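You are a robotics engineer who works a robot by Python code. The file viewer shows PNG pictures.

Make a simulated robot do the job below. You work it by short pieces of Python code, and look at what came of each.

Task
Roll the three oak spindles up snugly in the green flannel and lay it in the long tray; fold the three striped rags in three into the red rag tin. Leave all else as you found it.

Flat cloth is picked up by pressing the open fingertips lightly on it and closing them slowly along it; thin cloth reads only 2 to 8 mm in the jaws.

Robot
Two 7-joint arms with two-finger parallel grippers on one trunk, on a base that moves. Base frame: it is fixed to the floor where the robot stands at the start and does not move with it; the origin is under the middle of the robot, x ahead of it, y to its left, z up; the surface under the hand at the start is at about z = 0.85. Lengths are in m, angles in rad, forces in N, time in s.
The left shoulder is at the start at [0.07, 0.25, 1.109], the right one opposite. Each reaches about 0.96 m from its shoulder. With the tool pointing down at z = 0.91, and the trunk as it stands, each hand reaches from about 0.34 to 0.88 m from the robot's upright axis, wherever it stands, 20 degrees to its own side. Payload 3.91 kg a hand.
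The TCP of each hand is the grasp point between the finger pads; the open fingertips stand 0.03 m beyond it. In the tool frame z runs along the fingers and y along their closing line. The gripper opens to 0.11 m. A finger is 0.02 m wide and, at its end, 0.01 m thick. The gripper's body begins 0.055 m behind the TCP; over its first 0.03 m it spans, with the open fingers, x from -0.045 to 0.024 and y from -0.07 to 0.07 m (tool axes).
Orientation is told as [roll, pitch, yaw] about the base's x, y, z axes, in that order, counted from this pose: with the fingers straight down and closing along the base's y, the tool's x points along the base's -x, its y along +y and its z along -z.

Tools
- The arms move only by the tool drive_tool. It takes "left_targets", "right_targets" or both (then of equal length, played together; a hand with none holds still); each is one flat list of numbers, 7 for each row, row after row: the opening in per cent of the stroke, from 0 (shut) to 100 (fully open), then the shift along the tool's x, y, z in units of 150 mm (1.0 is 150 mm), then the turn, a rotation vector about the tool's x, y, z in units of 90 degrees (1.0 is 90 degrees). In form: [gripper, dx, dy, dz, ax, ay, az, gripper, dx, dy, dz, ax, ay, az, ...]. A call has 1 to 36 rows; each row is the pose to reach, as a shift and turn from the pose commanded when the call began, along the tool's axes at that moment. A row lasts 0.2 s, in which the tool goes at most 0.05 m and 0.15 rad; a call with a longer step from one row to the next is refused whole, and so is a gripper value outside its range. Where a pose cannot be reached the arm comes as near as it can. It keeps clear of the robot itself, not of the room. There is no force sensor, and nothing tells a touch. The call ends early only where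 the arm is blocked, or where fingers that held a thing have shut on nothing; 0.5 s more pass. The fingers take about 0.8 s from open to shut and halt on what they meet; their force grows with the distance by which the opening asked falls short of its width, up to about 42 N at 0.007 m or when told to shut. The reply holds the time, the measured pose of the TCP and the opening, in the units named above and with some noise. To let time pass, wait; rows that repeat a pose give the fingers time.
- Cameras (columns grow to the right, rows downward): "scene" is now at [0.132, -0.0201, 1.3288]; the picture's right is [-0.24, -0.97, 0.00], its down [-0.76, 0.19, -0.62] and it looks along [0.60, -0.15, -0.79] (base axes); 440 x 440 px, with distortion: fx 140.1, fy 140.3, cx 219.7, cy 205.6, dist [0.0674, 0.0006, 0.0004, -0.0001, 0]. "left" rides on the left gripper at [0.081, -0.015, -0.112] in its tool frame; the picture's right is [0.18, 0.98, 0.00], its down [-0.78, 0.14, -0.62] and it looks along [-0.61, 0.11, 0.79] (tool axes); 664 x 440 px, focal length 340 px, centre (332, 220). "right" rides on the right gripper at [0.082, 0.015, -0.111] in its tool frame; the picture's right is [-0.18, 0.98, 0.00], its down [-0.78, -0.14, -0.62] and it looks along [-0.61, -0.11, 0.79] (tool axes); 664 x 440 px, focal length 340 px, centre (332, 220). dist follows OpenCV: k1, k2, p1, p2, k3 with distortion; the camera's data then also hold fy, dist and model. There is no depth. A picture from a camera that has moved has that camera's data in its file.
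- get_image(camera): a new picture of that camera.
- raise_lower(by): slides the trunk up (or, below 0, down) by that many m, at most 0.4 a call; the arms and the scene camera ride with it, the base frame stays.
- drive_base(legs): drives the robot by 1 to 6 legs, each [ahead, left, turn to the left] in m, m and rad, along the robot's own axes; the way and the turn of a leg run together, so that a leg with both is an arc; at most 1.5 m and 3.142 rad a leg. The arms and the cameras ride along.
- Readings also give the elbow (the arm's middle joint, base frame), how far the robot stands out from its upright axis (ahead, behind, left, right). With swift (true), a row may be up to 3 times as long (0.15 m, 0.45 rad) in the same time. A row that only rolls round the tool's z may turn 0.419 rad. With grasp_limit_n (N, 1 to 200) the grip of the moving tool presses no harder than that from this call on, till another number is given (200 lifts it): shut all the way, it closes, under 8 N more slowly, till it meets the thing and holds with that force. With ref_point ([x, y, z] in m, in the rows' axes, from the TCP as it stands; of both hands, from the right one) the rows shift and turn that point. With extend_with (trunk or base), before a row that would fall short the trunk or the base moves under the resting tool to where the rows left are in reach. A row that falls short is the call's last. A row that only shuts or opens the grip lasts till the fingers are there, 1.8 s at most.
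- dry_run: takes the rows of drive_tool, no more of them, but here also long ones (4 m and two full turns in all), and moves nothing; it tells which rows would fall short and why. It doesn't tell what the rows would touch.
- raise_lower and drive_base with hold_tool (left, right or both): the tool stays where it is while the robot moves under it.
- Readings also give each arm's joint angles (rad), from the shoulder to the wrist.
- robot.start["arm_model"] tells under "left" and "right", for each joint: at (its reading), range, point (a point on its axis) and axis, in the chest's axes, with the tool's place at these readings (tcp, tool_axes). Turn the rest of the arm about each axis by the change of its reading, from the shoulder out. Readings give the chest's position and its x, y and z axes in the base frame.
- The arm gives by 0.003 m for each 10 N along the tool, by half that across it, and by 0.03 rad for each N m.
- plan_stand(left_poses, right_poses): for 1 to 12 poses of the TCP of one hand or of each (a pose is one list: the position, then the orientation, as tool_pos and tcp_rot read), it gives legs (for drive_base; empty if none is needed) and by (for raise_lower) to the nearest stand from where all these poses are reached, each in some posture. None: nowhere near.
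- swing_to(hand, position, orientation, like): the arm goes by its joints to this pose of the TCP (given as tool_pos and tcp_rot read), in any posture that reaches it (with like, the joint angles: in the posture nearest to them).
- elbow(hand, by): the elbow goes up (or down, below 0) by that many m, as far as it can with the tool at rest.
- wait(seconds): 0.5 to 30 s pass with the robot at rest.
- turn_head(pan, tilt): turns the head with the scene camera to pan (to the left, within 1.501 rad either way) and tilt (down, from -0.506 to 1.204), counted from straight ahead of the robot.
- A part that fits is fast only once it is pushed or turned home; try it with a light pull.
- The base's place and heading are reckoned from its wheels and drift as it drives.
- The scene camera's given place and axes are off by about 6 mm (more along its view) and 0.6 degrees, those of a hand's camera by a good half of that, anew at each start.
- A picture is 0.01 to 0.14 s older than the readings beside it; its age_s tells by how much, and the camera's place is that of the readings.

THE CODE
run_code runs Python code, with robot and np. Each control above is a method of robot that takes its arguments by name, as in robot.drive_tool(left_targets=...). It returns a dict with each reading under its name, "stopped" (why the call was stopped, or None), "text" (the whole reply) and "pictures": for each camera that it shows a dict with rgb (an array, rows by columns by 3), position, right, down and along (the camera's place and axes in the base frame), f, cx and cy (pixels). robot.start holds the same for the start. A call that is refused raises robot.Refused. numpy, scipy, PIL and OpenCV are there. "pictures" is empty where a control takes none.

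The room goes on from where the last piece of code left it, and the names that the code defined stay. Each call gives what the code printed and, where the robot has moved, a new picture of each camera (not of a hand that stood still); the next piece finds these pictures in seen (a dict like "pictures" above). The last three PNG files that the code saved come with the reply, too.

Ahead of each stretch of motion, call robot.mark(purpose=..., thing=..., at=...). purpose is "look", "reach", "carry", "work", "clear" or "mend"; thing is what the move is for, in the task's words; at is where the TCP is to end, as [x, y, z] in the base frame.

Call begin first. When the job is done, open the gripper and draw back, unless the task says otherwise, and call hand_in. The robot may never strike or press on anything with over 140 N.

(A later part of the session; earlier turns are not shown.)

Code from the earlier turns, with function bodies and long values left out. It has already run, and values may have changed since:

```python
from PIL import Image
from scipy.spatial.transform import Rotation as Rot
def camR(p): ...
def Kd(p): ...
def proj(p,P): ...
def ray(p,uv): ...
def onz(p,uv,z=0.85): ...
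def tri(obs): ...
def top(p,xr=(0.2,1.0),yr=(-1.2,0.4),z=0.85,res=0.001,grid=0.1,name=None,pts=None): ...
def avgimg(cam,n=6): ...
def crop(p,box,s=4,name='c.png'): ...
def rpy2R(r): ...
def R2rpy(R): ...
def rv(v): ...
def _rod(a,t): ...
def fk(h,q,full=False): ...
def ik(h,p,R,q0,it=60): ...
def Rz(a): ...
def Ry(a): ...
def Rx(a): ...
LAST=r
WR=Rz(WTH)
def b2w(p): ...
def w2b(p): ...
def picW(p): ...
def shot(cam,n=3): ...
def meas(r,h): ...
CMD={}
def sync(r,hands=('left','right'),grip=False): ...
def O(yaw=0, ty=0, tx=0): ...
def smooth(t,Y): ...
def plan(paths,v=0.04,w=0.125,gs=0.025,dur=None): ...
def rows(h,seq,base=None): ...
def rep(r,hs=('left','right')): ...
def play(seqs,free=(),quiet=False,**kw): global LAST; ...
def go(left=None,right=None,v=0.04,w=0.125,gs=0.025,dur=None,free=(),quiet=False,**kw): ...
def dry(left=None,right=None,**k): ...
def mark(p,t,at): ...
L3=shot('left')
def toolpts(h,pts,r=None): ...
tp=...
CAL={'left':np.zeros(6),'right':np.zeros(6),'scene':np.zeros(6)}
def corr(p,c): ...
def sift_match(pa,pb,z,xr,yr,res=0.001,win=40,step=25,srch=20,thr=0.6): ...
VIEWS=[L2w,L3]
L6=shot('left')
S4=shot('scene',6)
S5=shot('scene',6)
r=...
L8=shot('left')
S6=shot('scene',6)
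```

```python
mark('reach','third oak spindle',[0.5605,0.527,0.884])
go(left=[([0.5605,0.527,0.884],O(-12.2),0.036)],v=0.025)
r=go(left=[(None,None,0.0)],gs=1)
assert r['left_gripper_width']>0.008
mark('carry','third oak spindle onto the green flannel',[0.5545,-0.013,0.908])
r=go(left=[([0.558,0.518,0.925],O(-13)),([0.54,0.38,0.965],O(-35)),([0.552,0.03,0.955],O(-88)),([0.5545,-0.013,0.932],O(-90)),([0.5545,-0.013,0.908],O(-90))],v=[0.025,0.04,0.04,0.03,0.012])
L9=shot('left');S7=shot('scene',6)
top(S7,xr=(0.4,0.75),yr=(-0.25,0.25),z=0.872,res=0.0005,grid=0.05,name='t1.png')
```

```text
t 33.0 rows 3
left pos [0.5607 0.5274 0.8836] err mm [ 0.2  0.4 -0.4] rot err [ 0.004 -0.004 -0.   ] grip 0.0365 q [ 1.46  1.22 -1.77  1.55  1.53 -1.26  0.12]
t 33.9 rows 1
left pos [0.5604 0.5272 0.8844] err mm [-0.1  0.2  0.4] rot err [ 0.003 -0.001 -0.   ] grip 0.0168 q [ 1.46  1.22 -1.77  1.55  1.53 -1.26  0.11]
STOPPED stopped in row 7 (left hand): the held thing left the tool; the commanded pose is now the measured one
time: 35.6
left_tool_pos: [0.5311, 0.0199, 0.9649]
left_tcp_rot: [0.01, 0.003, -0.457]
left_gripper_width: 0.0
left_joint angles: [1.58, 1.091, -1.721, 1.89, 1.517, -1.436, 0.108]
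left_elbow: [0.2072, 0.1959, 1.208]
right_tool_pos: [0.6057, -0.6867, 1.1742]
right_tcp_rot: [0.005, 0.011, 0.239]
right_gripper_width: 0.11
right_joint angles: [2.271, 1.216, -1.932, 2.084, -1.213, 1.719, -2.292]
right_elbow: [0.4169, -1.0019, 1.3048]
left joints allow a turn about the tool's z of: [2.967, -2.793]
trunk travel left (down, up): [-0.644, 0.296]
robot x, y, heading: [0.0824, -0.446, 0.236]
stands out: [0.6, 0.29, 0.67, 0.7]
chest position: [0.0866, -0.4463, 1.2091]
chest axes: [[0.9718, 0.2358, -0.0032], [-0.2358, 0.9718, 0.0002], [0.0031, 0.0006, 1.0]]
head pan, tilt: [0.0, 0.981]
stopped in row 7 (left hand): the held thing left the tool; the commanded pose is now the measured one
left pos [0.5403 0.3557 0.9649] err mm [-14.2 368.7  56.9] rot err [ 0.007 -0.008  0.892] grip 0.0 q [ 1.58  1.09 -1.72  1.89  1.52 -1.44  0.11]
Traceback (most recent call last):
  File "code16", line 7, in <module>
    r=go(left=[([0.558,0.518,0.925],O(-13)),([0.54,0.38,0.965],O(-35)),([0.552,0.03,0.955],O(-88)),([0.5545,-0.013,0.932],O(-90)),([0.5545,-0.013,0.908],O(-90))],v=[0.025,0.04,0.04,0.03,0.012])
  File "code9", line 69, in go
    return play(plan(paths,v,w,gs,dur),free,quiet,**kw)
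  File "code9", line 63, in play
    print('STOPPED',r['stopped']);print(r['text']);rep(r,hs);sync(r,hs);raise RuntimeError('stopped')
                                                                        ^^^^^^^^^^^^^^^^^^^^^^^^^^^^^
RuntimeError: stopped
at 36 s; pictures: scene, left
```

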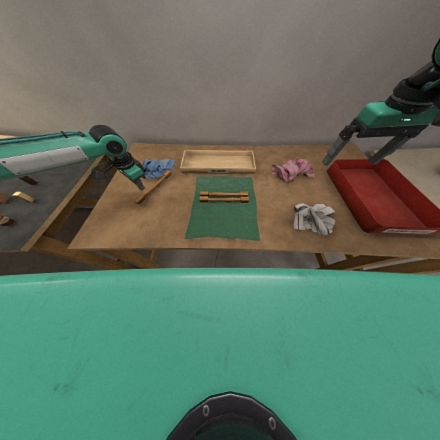

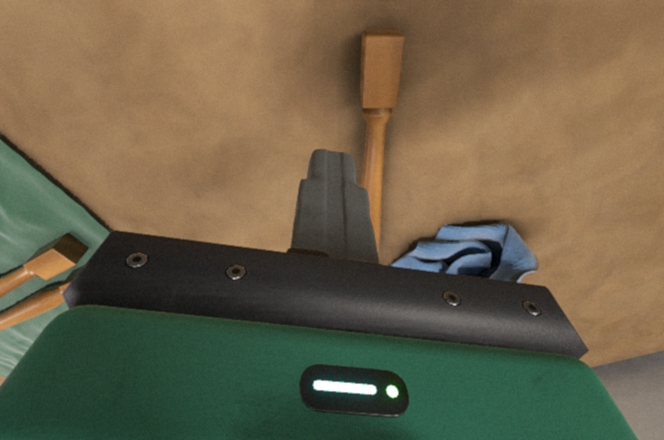

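```python
L9=shot('left');S7=shot('scene',6);VIEWS.append(L9)
top(S7,xr=(0.4,0.9),yr=(0.1,0.6),z=0.868,res=0.0005,grid=0.05,name='t1.png')
top(L9,xr=(0.4,0.9),yr=(0.1,0.6),z=0.868,res=0.0005,grid=0.05,name='t0.png')
crop(L9,(280,10,560,300),4,'a.png')
```

```text
at 36 s; pictures: t1.png, t0.png, a.png
```

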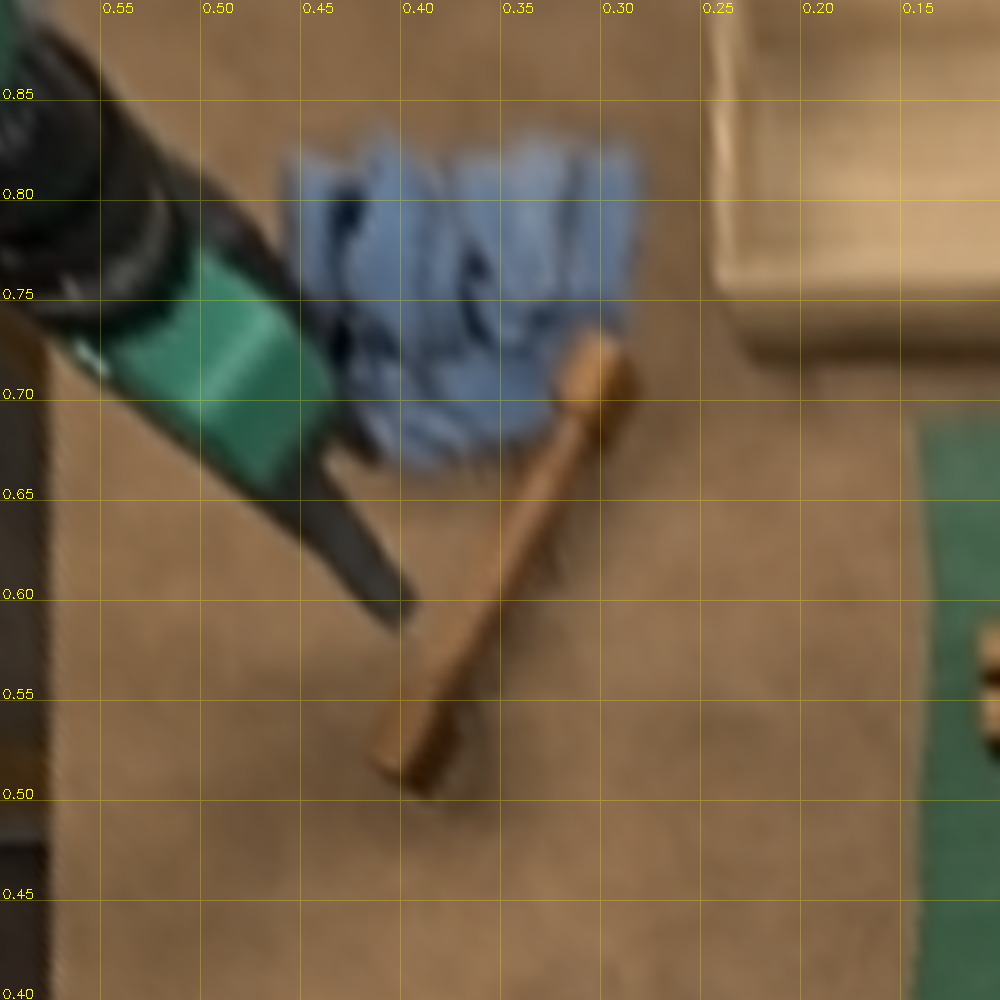

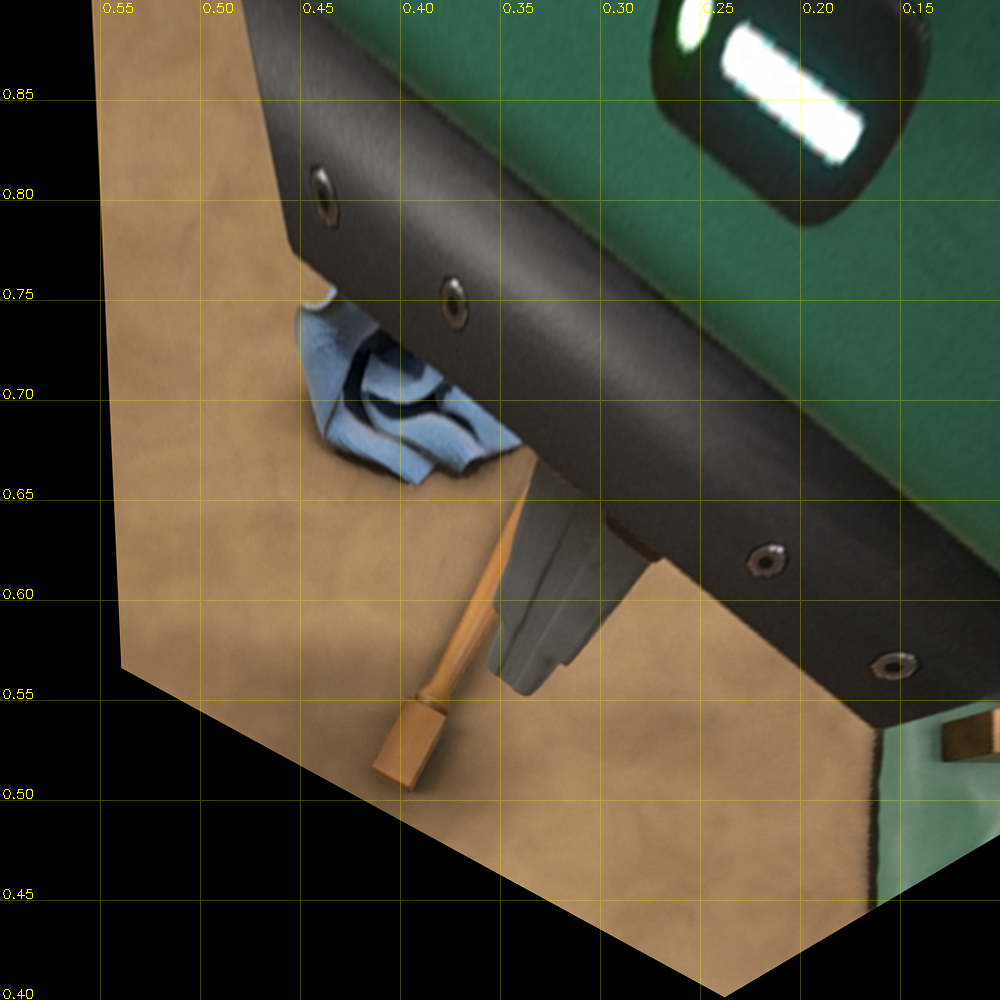

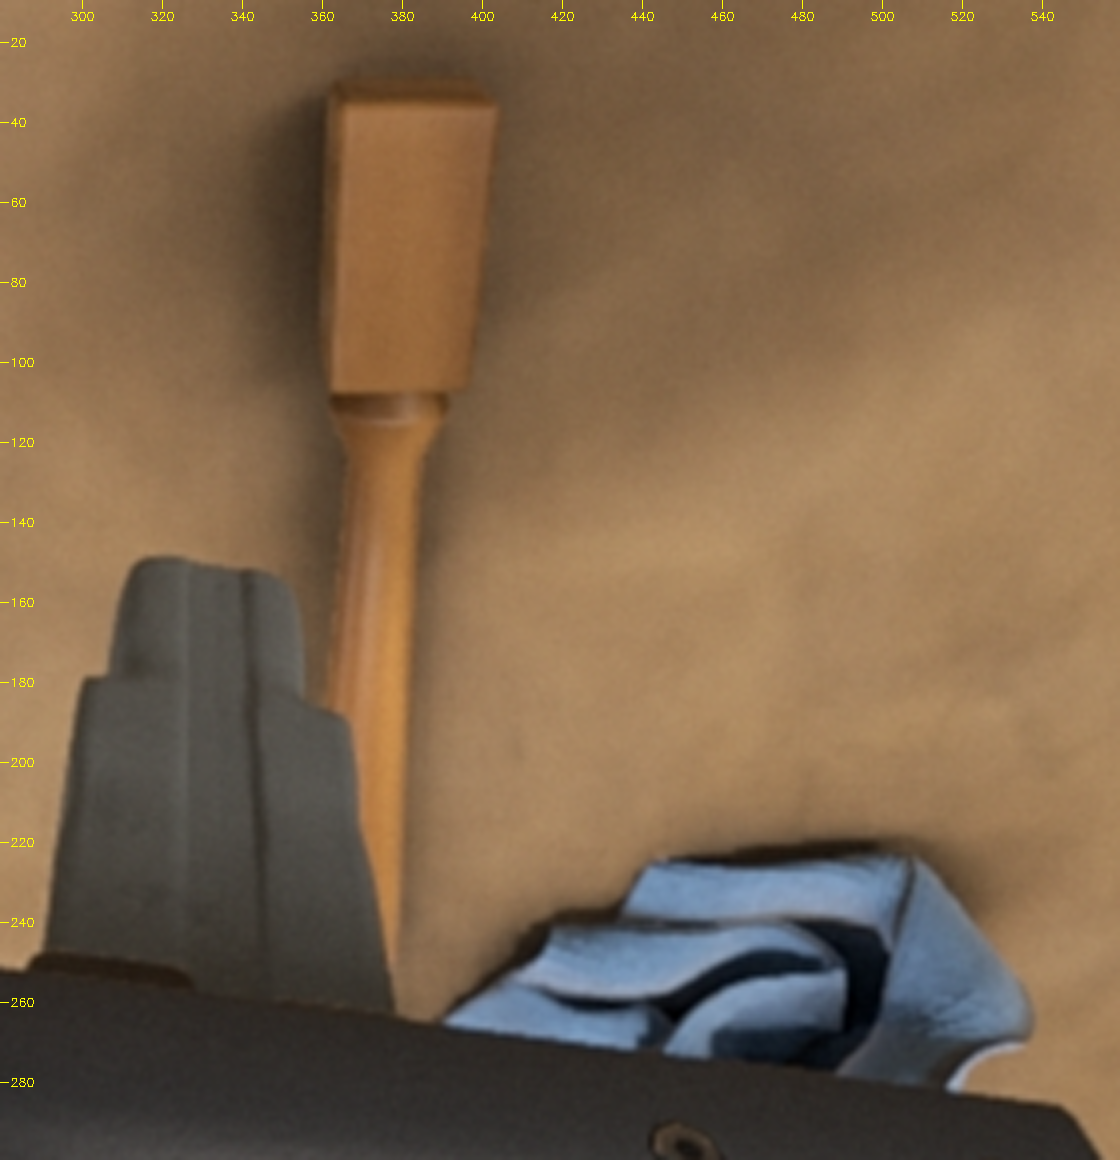

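```python
print(onz(L9,[(384,35.5),(379,107.5),(372,180)],0.868))
mark('mend','third oak spindle',[0.617,0.351,0.93])
r=go(left=[([0.608,0.352,0.95],O(-28),0.036),([0.617,0.351,0.93],O(-27.4),0.036)],free=('left',))
L10=shot('left');VIEWS.append(L10)
top(L10,xr=(0.5,0.8),yr=(0.2,0.5),z=0.861,res=0.0004,grid=0.02,name='t0.png',pts=[meas(r,'left')[0]])
```

```text
[[0.5116 0.4048 0.868 ]
 [0.5469 0.3864 0.868 ]
 [0.5924 0.3609 0.868 ]]
t 36.8 rows 3
left pos [0.6174 0.3509 0.9301] err mm [ 0.4 -0.1  0.1] rot err [-0.004  0.002 -0.001] grip 0.0351 q [ 1.52  0.92 -1.72  1.61  1.53 -1.38  0.19]
at 37 s; pictures: scene, left, t0.png
```

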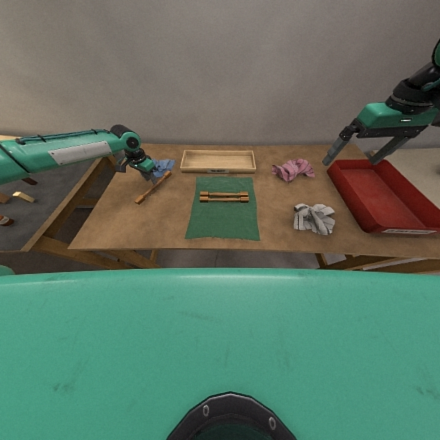

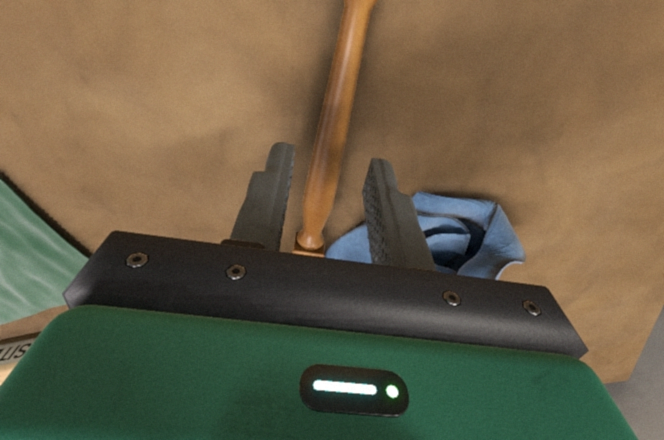

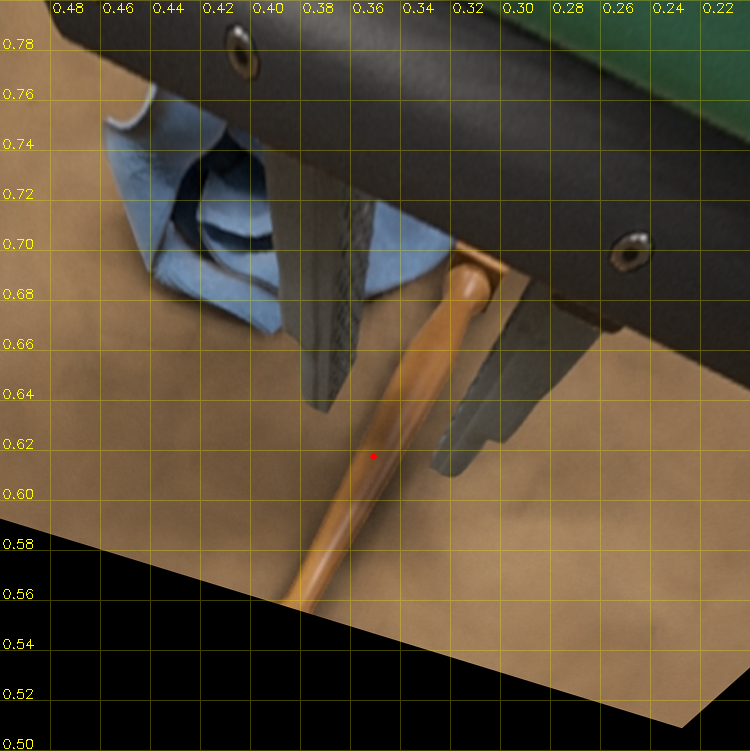

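```python
mark('mend','third oak spindle',[0.617,0.351,0.879])
go(left=[([0.617,0.351,0.879],O(-27.4),0.035)],v=0.02)
r=go(left=[(None,None,0.0)],gs=1)
assert r['left_gripper_width']>0.008
L11=shot('left')
mark('carry','third oak spindle onto the green flannel',[0.5545,-0.013,0.91])
r=go(left=[([0.606,0.35,0.915],O(-28)),([0.575,0.30,0.955],O(-42)),([0.5545,0.02,0.95],O(-88)),([0.5545,-0.013,0.93],O(-90)),([0.5545,-0.013,0.915],O(-90))],v=[0.02,0.03,0.035,0.025,0.012])
L12=shot('left');S7=shot('scene',6)
top(S7,xr=(0.4,0.75),yr=(-0.25,0.25),z=0.872,res=0.0005,grid=0.05,name='t1.png')
Image.fromarray(L11['rgb']).save('a.png')
```

```text
t 37.8 rows 3
left pos [0.6169 0.3509 0.8834] err mm [-0.1 -0.1  4.4] rot err [ 0.002 -0.001 -0.002] grip 0.0351 q [ 1.44  0.9  -1.73  1.57  1.48 -1.31  0.19]
t 38.7 rows 1
left pos [0.6168 0.3496 0.8834] err mm [-0.2 -1.4  4.4] rot err [ 0.    -0.004 -0.006] grip 0.0165 q [ 1.44  0.9  -1.73  1.57  1.48 -1.3   0.19]
t 43.0 rows 16
left pos [ 0.5549 -0.0117  0.9128] err mm [ 0.4  1.3 -2.2] rot err [ 0.007 -0.003  0.004] grip 0.0162 q [ 1.48  0.26 -1.74  1.62  1.47 -1.4  -0.21]
at 43 s; pictures: scene, left, t1.png, a.png
```

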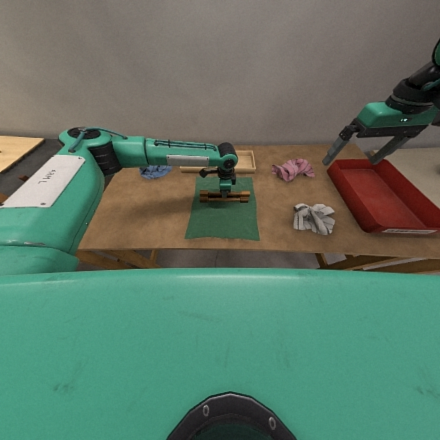

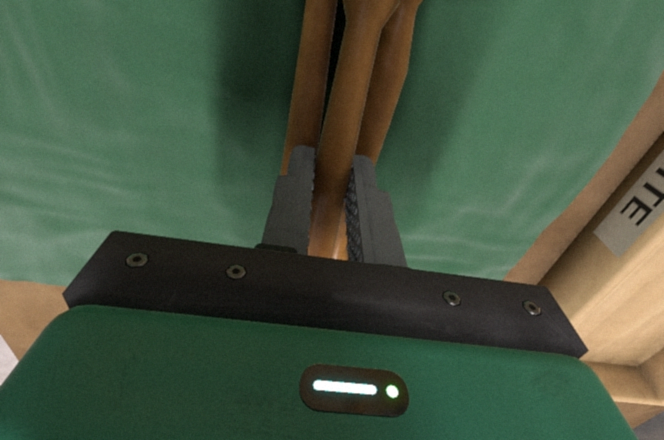

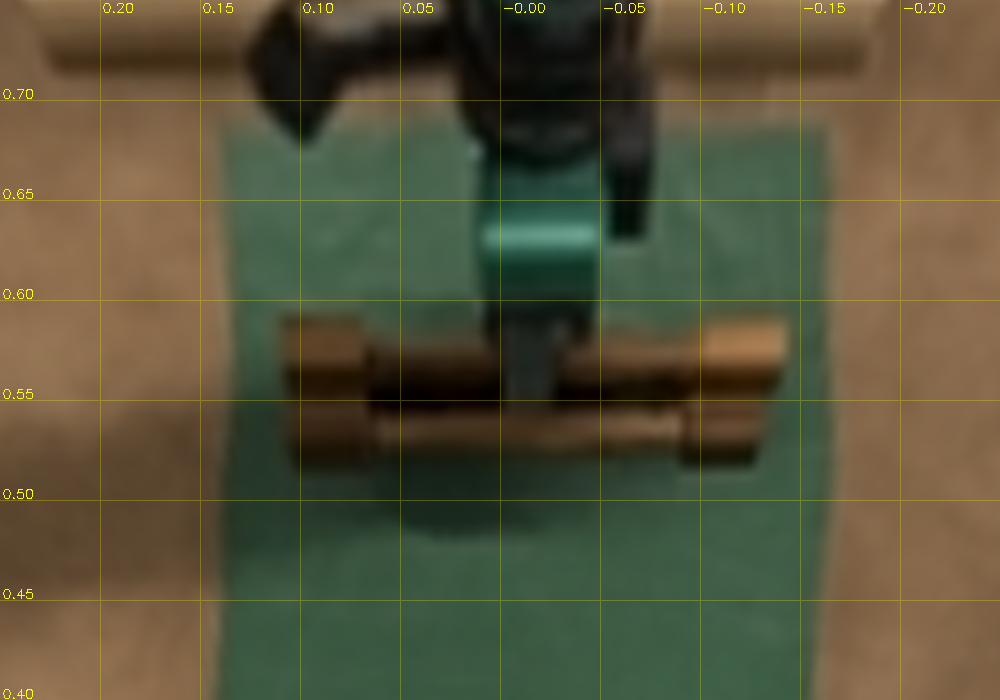

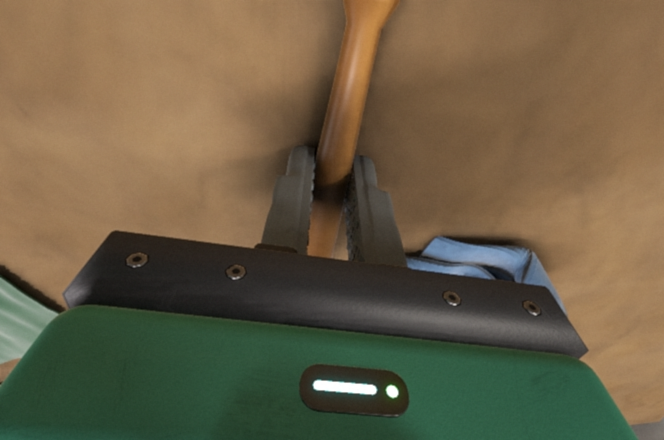

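```python
ZT=0.8535
sync(LAST,('left',))
mark('carry','third oak spindle onto the green flannel',[0.5545,-0.012,0.906])
go(left=[([0.5545,-0.012,0.906],O(-90))],v=0.006)
mark('clear','third oak spindle',[0.5545,-0.012,0.94])
go(left=[(None,None,0.03)],gs=1,quiet=True)
mark('reach','far edge of the green flannel',[0.672,0.097,0.93])
pr=CMD['right'][0]
r=go(left=[([0.5545,-0.012,0.94],None,0.03),([0.60,0.05,0.96],None,0.04),([0.665,0.095,0.955],None),([0.670,0.097,0.93],None)],
     right=[(pr+[0.03,0.02,-0.03],O(15),0.10),([0.58,-0.22,1.04],O(58),0.06),([0.663,-0.135,0.96],O(88),0.04),([0.670,-0.125,0.93],O(90),0.04)],free=('left','right'))
L13=shot('left');R13=shot('right');S8=shot('scene',6)
a=top(L13,xr=(0.48,0.78),yr=(-0.05,0.2),z=0.855,res=0.0004,grid=0.02);b=top(R13,xr=(0.48,0.78),yr=(-0.23,0.02),z=0.855,res=0.0004,grid=0.02)
Image.fromarray(np.hstack([a,b])).save('t0.png')
top(S8,xr=(0.4,0.75),yr=(-0.25,0.25),z=0.872,res=0.0005,grid=0.05,name='t1.png')
```

```text
t 43.8 rows 2
left pos [ 0.5545 -0.0117  0.9062] err mm [0.  0.3 0.2] rot err [-0.002 -0.002 -0.005] grip 0.0162 q [ 1.48  0.26 -1.74  1.62  1.46 -1.38 -0.22]
t 47.2 rows 13
left pos [0.59   0.0377 0.9591] err mm [-80.  -59.3  29.1] rot err [-0.    -0.    -0.007] grip 0.0377 q [ 1.55  0.36 -1.69  1.61  1.54 -1.44 -0.34]
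right pos [ 0.5606 -0.2409  1.0612] err mm [-109.4 -115.9  131.2] rot err [-0.003 -0.002 -0.699] grip 0.0659 q [ 1.72  0.89 -1.64  1.89 -1.48  1.58 -3.  ]
at 47 s; pictures: scene, right, left, t0.png, t1.png
```

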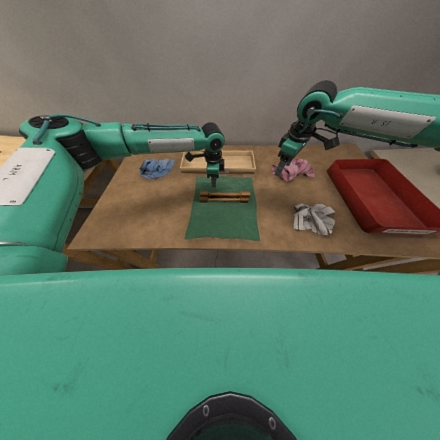

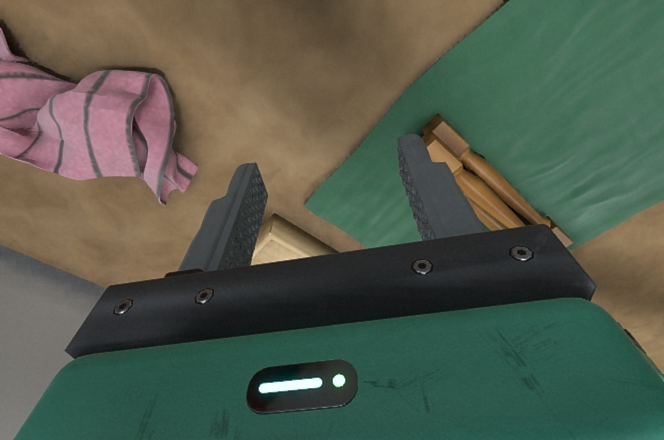

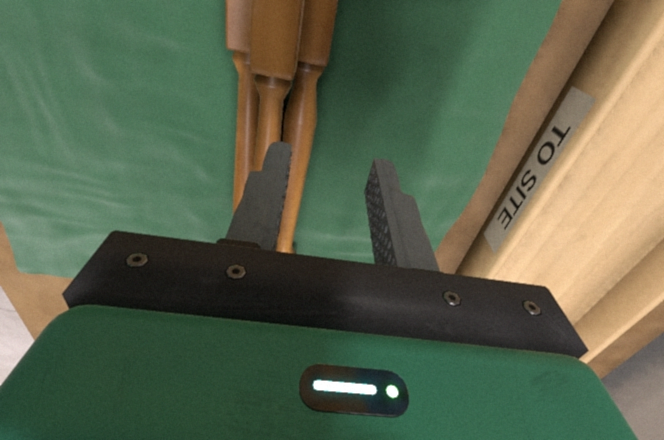

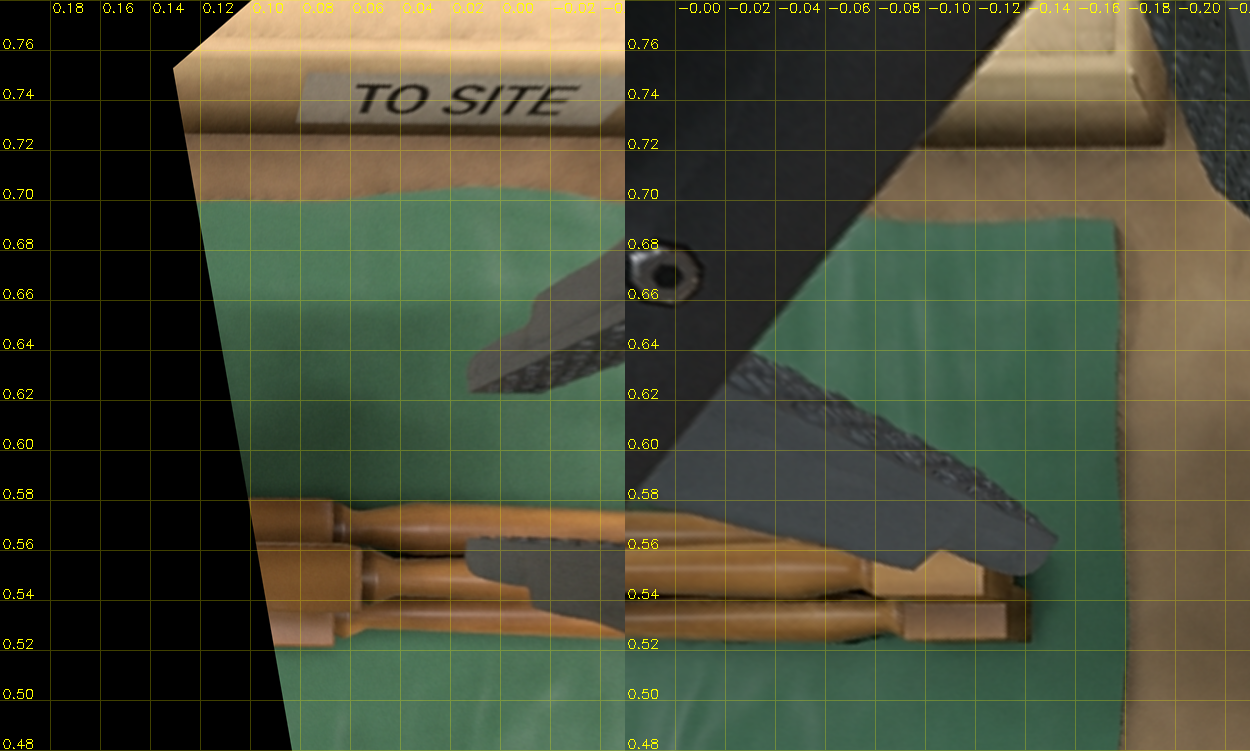

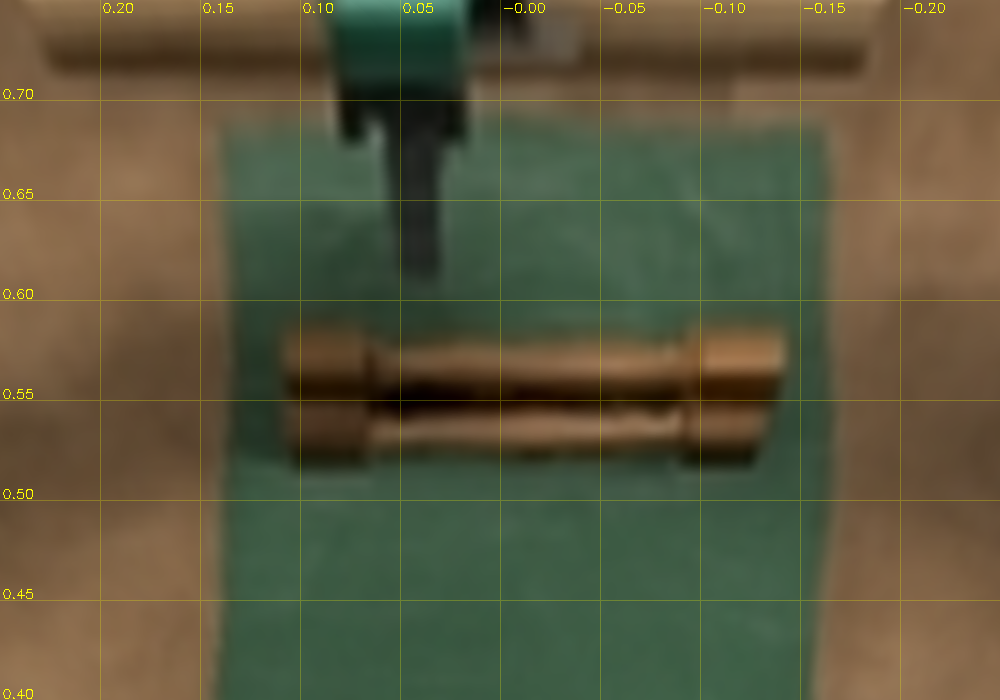

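```python
print(LAST['text'][-600:]);print(LAST.keys())
def chestT(r=None):
    r=r or LAST
    return np.array(r['chest position']),np.array(r['chest axes']).T
def ikw(h,p,R,q0,it=60):
    c,A=chestT()
    return ik(h,A.T@(w2b(p)-c),A.T@WR@R,q0,it)
def fkw(h,q):
    c,A=chestT();p,R,pts,_=fk(h,q,True);return b2w(c+A@p),WR.T@A@R,b2w(c+pts@A.T)
print(fkw('right',LAST['right_joint angles'])[0],meas(LAST,'right')[0])
q,*e=ikw('right',[0.655,-0.17,1.0],O(90),[1.6,0.6,-1.65,1.5,1.6,-1.5,-0.5]);print(q,e)
q0=np.array(LAST['right_joint angles'])
for a in np.linspace(0,1,9):
    p,R,pts=fkw('right',q0+(q-q0)*a);print(p,pts[5])
```

```text
right_elbow: [0.537, -0.9009, 1.248]
right hand out of reach, approached as far as the arm can: row 7 (row 7: joint 7 at its end (1 is at the shoulder); short by 0.004 m and 0.017 rad)
left joints allow a turn about the tool's z of: [2.618, -3.316]
right joints allow a turn about the tool's z of: [5.934, 0.0]
trunk travel left (down, up): [-0.644, 0.296]
robot x, y, heading: [0.0824, -0.446, 0.236]
stands out: [0.65, 0.29, 0.44, 0.62]
chest position: [0.0878, -0.4466, 1.2096]
chest axes: [[0.9719, 0.2356, -0.0042], [-0.2356, 0.9719, 0.0008], [0.0043, 0.0002, 1.0]]
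head pan, tilt: [0.0, 0.981]
dict_keys(['stopped', 'text', 'time', 'left_tool_pos', 'left_tcp_rot', 'left_gripper_width', 'left_joint angles', 'left_elbow', 'right_tool_pos', 'right_tcp_rot', 'right_gripper_width', 'right_joint angles', 'right_elbow', 'right hand out of reach, approached as far as the arm can', "left joints allow a turn about the tool's z of", "right joints allow a turn about the tool's z of", 'trunk travel left (down, up)', 'robot x, y, heading', 'stands out', 'chest position', 'chest axes', 'head pan, tilt', 'pictures'])
[ 0.5572 -0.2394  1.0647] [ 0.5606 -0.2409  1.0612]
[ 1.5884  0.6028 -1.648   1.5203  1.5885 -1.5039 -0.6386] [np.float64(5.245130737695331e-06), np.float64(4.411054102099594e-05), np.float64(0.503248027038772)]
[ 0.5572 -0.2394  1.0647] [ 0.5555 -0.2385  1.2547]
[ 0.551  -0.1364  1.0843] [ 0.5698 -0.2309  1.248 ]
[ 0.5732 -0.0612  1.1421] [ 0.5836 -0.2231  1.241 ]
[ 0.6321 -0.0312  1.2002] [ 0.5969 -0.2149  1.2334]
[ 0.7102 -0.0453  1.2204] [ 0.6097 -0.2065  1.2255]
[ 0.7723 -0.0859  1.186 ] [ 0.6219 -0.1977  1.2171]
[ 0.7862 -0.1292  1.1122] [ 0.6335 -0.1887  1.2084]
[ 0.7411 -0.1581  1.0371] [ 0.6446 -0.1795  1.1994]
[ 0.6551 -0.17    1.    ] [ 0.6551 -0.17    1.19  ]
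at 47 s; pictures: none, as the robot has not moved
```

```python
def play(seqs,free=(),quiet=False,**kw):
    global LAST
    hs=list(seqs);N=len(seqs[hs[0]]);k=int(np.ceil(N/36));b=np.linspace(0,N,k+1).round().astype(int)
    for i in range(k):
        a={h+'_targets':rows(h,seqs[h][b[i]:b[i+1]]) for h in hs}
        r=robot.drive_tool(**a,**kw);LAST=r
        for h in hs: CMD[h]=seqs[h][b[i+1]-1]
        short=[(x,r[x]) for x in r if 'out of reach' in x]
        if r['stopped'] or short:
            print('STOPPED',r['stopped'],short);rep(r,hs);sync(r,hs);raise RuntimeError('stopped')
    if not quiet: print('t',r['time'],'rows',N);rep(r,hs)
    if free: sync(r,free)
    return r
def swing(h,p,R,like):
    global LAST
    r=robot.swing_to(hand=h,position=[float(x) for x in w2b(p)],orientation=[float(x) for x in R2rpy(WR@R)],like=[float(x) for x in like]);LAST=r
    print(r['stopped']);CMD[h]=(np.array(p,float),R,CMD[h][2]);rep(r,(h,));sync(r,(h,));return r
sync(LAST,grip=True)
mark('reach','far edge of the green flannel',[0.672,0.097,0.93])
go(left=[([0.665,0.095,0.95],O(-90),0.04),([0.672,0.097,0.93],None)],free=('left',))
mark('reach','far edge of the green flannel',[0.668,-0.125,0.93])
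q,*e=ikw('right',[0.63,-0.23,1.02],O(90),[1.6,0.6,-1.65,1.5,1.6,-1.5,-0.5]);print(q,e)
swing('right',[0.63,-0.23,1.02],O(90),q)
r=go(right=[([0.663,-0.135,0.96],O(90),0.04),([0.668,-0.125,0.93],O(90),0.04)],free=('right',))
L14=shot('left');R14=shot('right');S8=shot('scene',6)
a=top(L14,xr=(0.48,0.78),yr=(-0.05,0.2),z=0.855,res=0.0004,grid=0.02);b=top(R14,xr=(0.48,0.78),yr=(-0.23,0.02),z=0.855,res=0.0004,grid=0.02)
Image.fromarray(np.hstack([a,b])).save('t0.png')
```

```text
t 48.3 rows 3
left pos [0.6715 0.0974 0.9298] err mm [-0.5  0.4 -0.2] rot err [-0.     0.005  0.002] grip 0.0407 q [ 1.5   0.38 -1.7   1.35  1.54 -1.41 -0.61]
[ 1.6283  0.7586 -1.6531  1.6396  1.6089 -1.5247 -0.6766] [np.float64(6.09785520749871e-06), np.float64(4.624678297299856e-05), np.float64(0.48244627327448764)]
None
right pos [ 0.6299 -0.2297  1.0198] err mm [-0.1  0.3 -0.2] rot err [ 0.     0.    -0.002] grip 0.0659 q [ 1.61  0.77 -1.6   1.66  1.59 -1.56 -0.66]
t 54.7 rows 4
right pos [ 0.6689 -0.1248  0.9295] err mm [ 0.9  0.2 -0.5] rot err [-0.002  0.005 -0.002] grip 0.04 q [ 1.47  0.48 -1.65  1.42  1.5  -1.44 -0.61]
at 55 s; pictures: scene, right, left, t0.png
```

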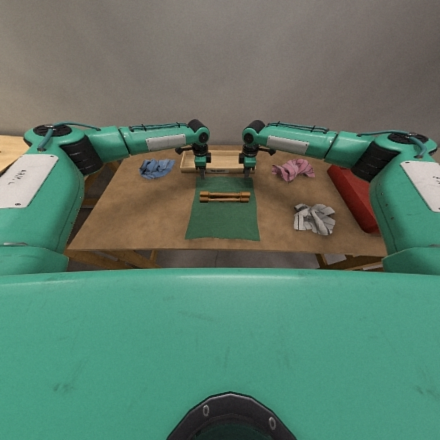

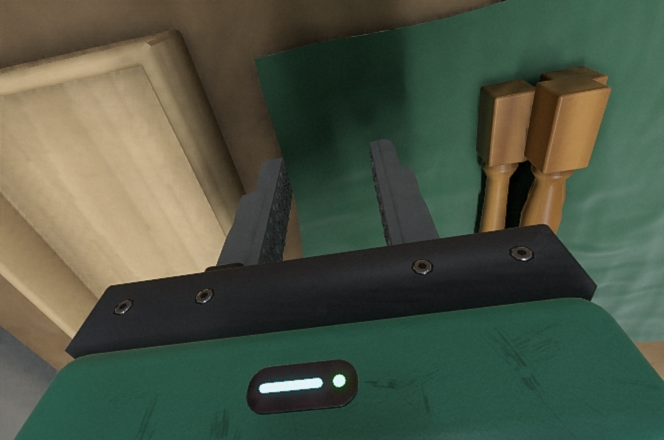

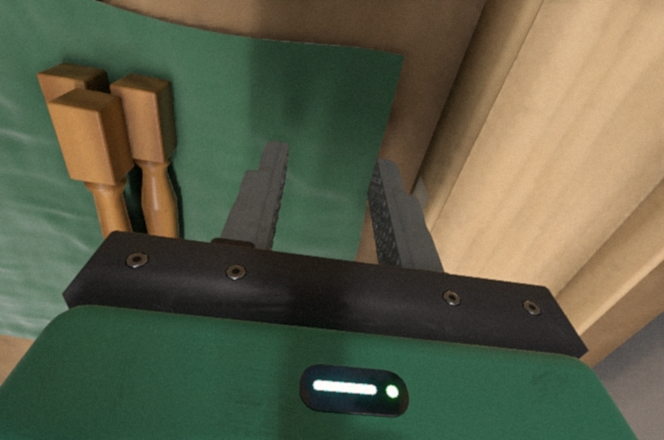

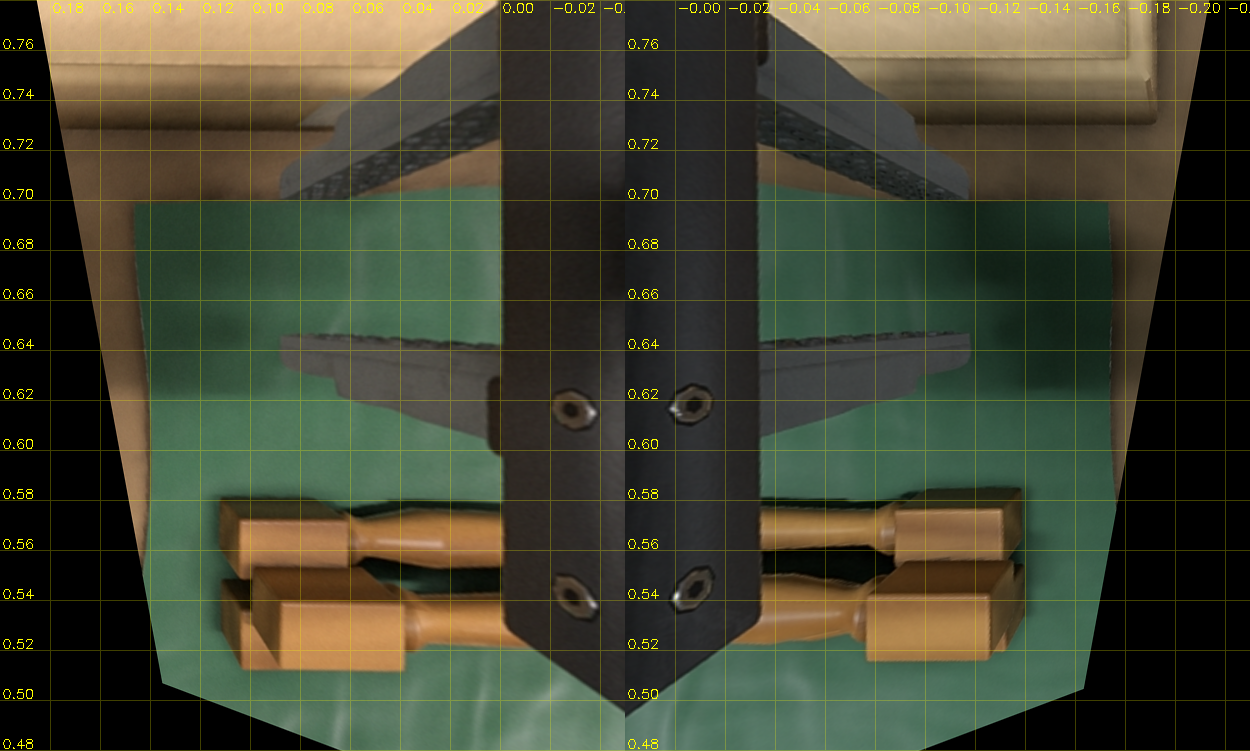

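```python
CAL['left']=np.array([0.001,0.0008,0,-0.005,0.0063,0])
def shot(cam,n=3): return corr(picW(avgimg(cam,n)),CAL[cam])
t=corr(L3,CAL['left']);print(proj(t,tp)[[0,2,3]],'obs (293,144.5),(372.5,157.7),(362,192)')
print(proj(R14,toolpts('right',[[0.01,-0.02,0.03],[-0.01,-0.02,0.03],[0.01,0.02,0.03]])))
crop(R14,(220,120,480,280),5,'a.png')
mark('reach','far edge of the green flannel',[0.6725,0.097,0.884])
r=go(left=[([0.6725,0.097,0.895],O(-90),0.04),([0.6725,0.097,0.884],None)],right=[([0.6705,-0.125,0.895],O(90),0.04),([0.6705,-0.125,0.884],None)],v=[0.02,0.008])
```

```text
[[294.5234 144.5402]
 [371.2968 157.3311]
 [361.2534 192.5257]] obs (293,144.5),(372.5,157.7),(362,192)
[[284.4792 163.8724]
 [294.8791 198.6726]
 [369.6485 149.9933]]
t 56.9 rows 4
left pos [0.6723 0.0974 0.885 ] err mm [-0.2  0.4  1. ] rot err [ 0.002 -0.005  0.001] grip 0.0396 q [ 1.44  0.37 -1.71  1.32  1.49 -1.35 -0.61]
right pos [ 0.6701 -0.1256  0.8843] err mm [-0.4 -0.6  0.3] rot err [-0.    -0.006 -0.003] grip 0.04 q [ 1.41  0.47 -1.66  1.39  1.45 -1.38 -0.62]
at 57 s; pictures: scene, right, left, a.png
```

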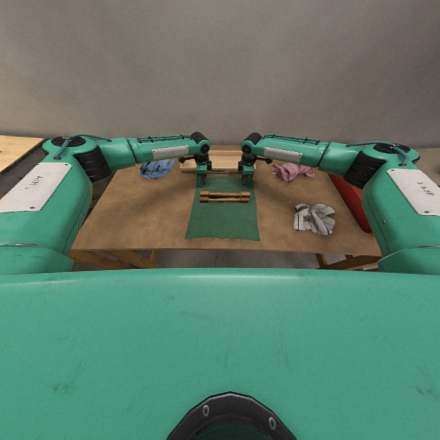

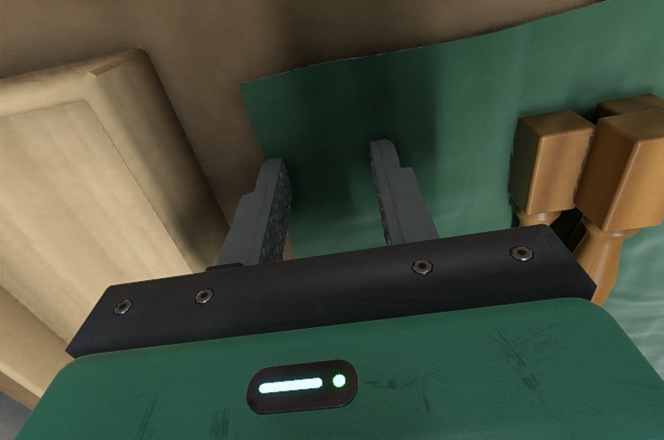

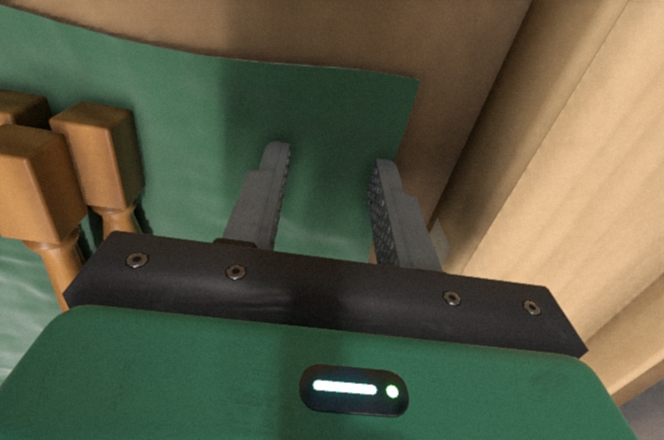

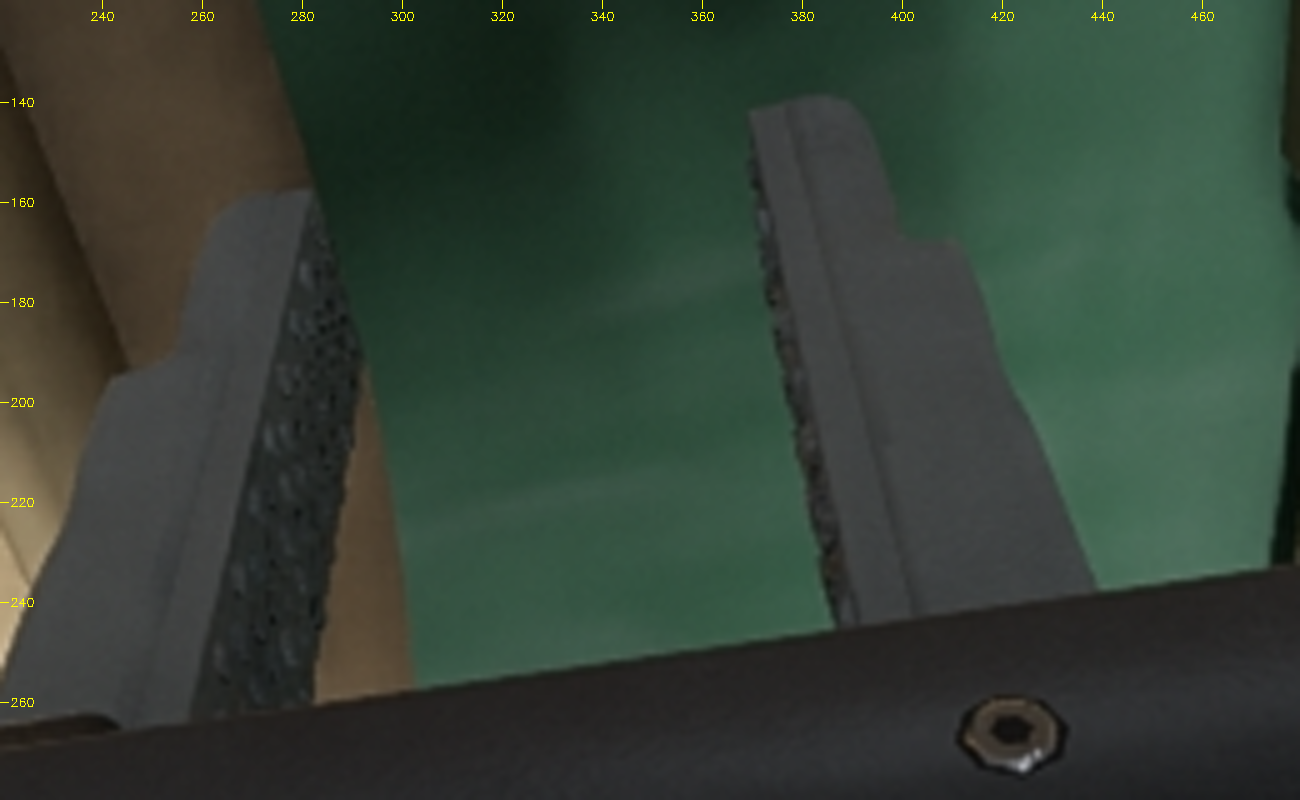

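```python
CAL['right']=np.array([0.0004,0.002,0,-0.010,0.003,0])
def lin(h,a,b,n):
    return [(a[0]+(b[0]-a[0])*s,a[1]@rv(s*Rot.from_matrix(a[1].T@b[1]).as_rotvec()),a[2]+(b[2]-a[2])*s) for s in np.linspace(0,1,n+1)[1:]]
mark('work','pinch the far edge of the green flannel',[0.654,0.097,0.883])
sq={}
for h,dz in (('left',-0.0008),('right',-0.0018)):
    p,R,g=CMD[h];a=(p+[0,0,dz],R,g);b=(p+[-0.019,0,dz],R,0.0)
    sq[h]=[a]+lin(h,a,b,8)+[b]
r=play(sq)
```

```text
t 59.4 rows 10
left pos [0.6544 0.0976 0.885 ] err mm [0.9 0.6 1.8] rot err [-0.007 -0.004  0.007] grip 0.0022 q [ 1.45  0.39 -1.73  1.4   1.49 -1.34 -0.56]
right pos [ 0.651  -0.1252  0.8838] err mm [-0.5 -0.2  1.6] rot err [ 0.005 -0.009  0.006] grip 0.0018 q [ 1.4   0.51 -1.66  1.47  1.43 -1.38 -0.58]
at 59 s; pictures: scene, right, left
```

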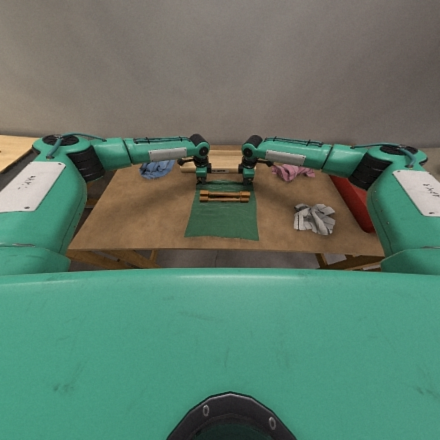

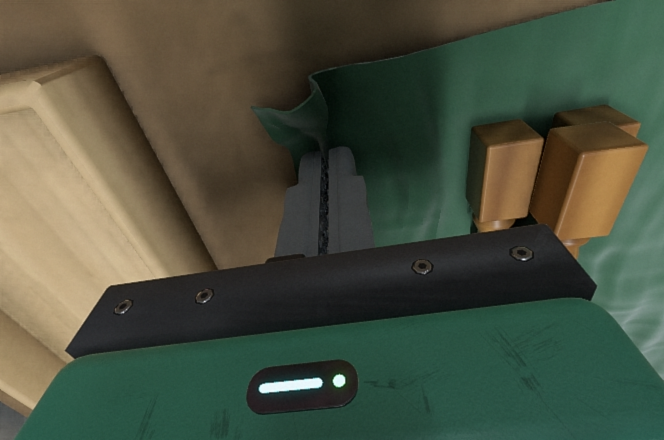

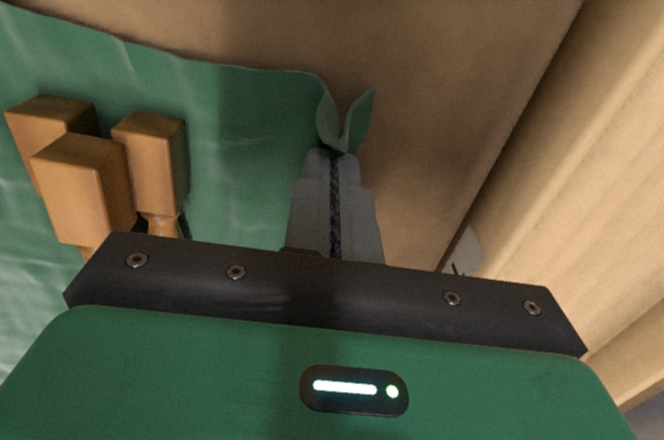

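```python
def tip(p,R,g=None,d=0.03): return (np.array(p,float)-d*R[:,2],R,g)
pts=[(0.648,0.878,-5),(0.625,0.910,-18),(0.590,0.925,-33),(0.560,0.920,-50),(0.544,0.910,-62)]
Lp=[tip([x,0.097,z],O(-90,t)) for x,z,t in pts]
Rp=[tip([0.581+(x-0.581)*0.96,-0.125,0.856+(z-0.856)*0.97],O(90,t)) for x,z,t in pts]
dry(left=Lp,right=Rp,v=0.02)
mark('work','fold the green flannel over the spindles',Lp[-1][0])
r=go(left=Lp,right=Rp,v=0.018,w=0.11)
S9=shot('scene',6);crop(S9,(160,130,290,250),8,'a.png')
```

```text
10 rows; every row is in reach
t 62.7 rows 11
left pos [0.5172 0.097  0.9235] err mm [-0.3 -0.  -0.6] rot err [-0.002  0.    -0.   ] grip 0.0022 q [ 1.4   0.52 -2.04  2.24  0.06 -1.62  0.4 ]
right pos [ 0.5182 -0.1262  0.9228] err mm [-0.8 -1.2  0.3] rot err [ 0.    -0.007  0.001] grip 0.002 q [ 1.3   0.67 -1.95  2.28 -0.03 -1.6   0.3 ]
at 63 s; pictures: scene, right, left, a.png
```

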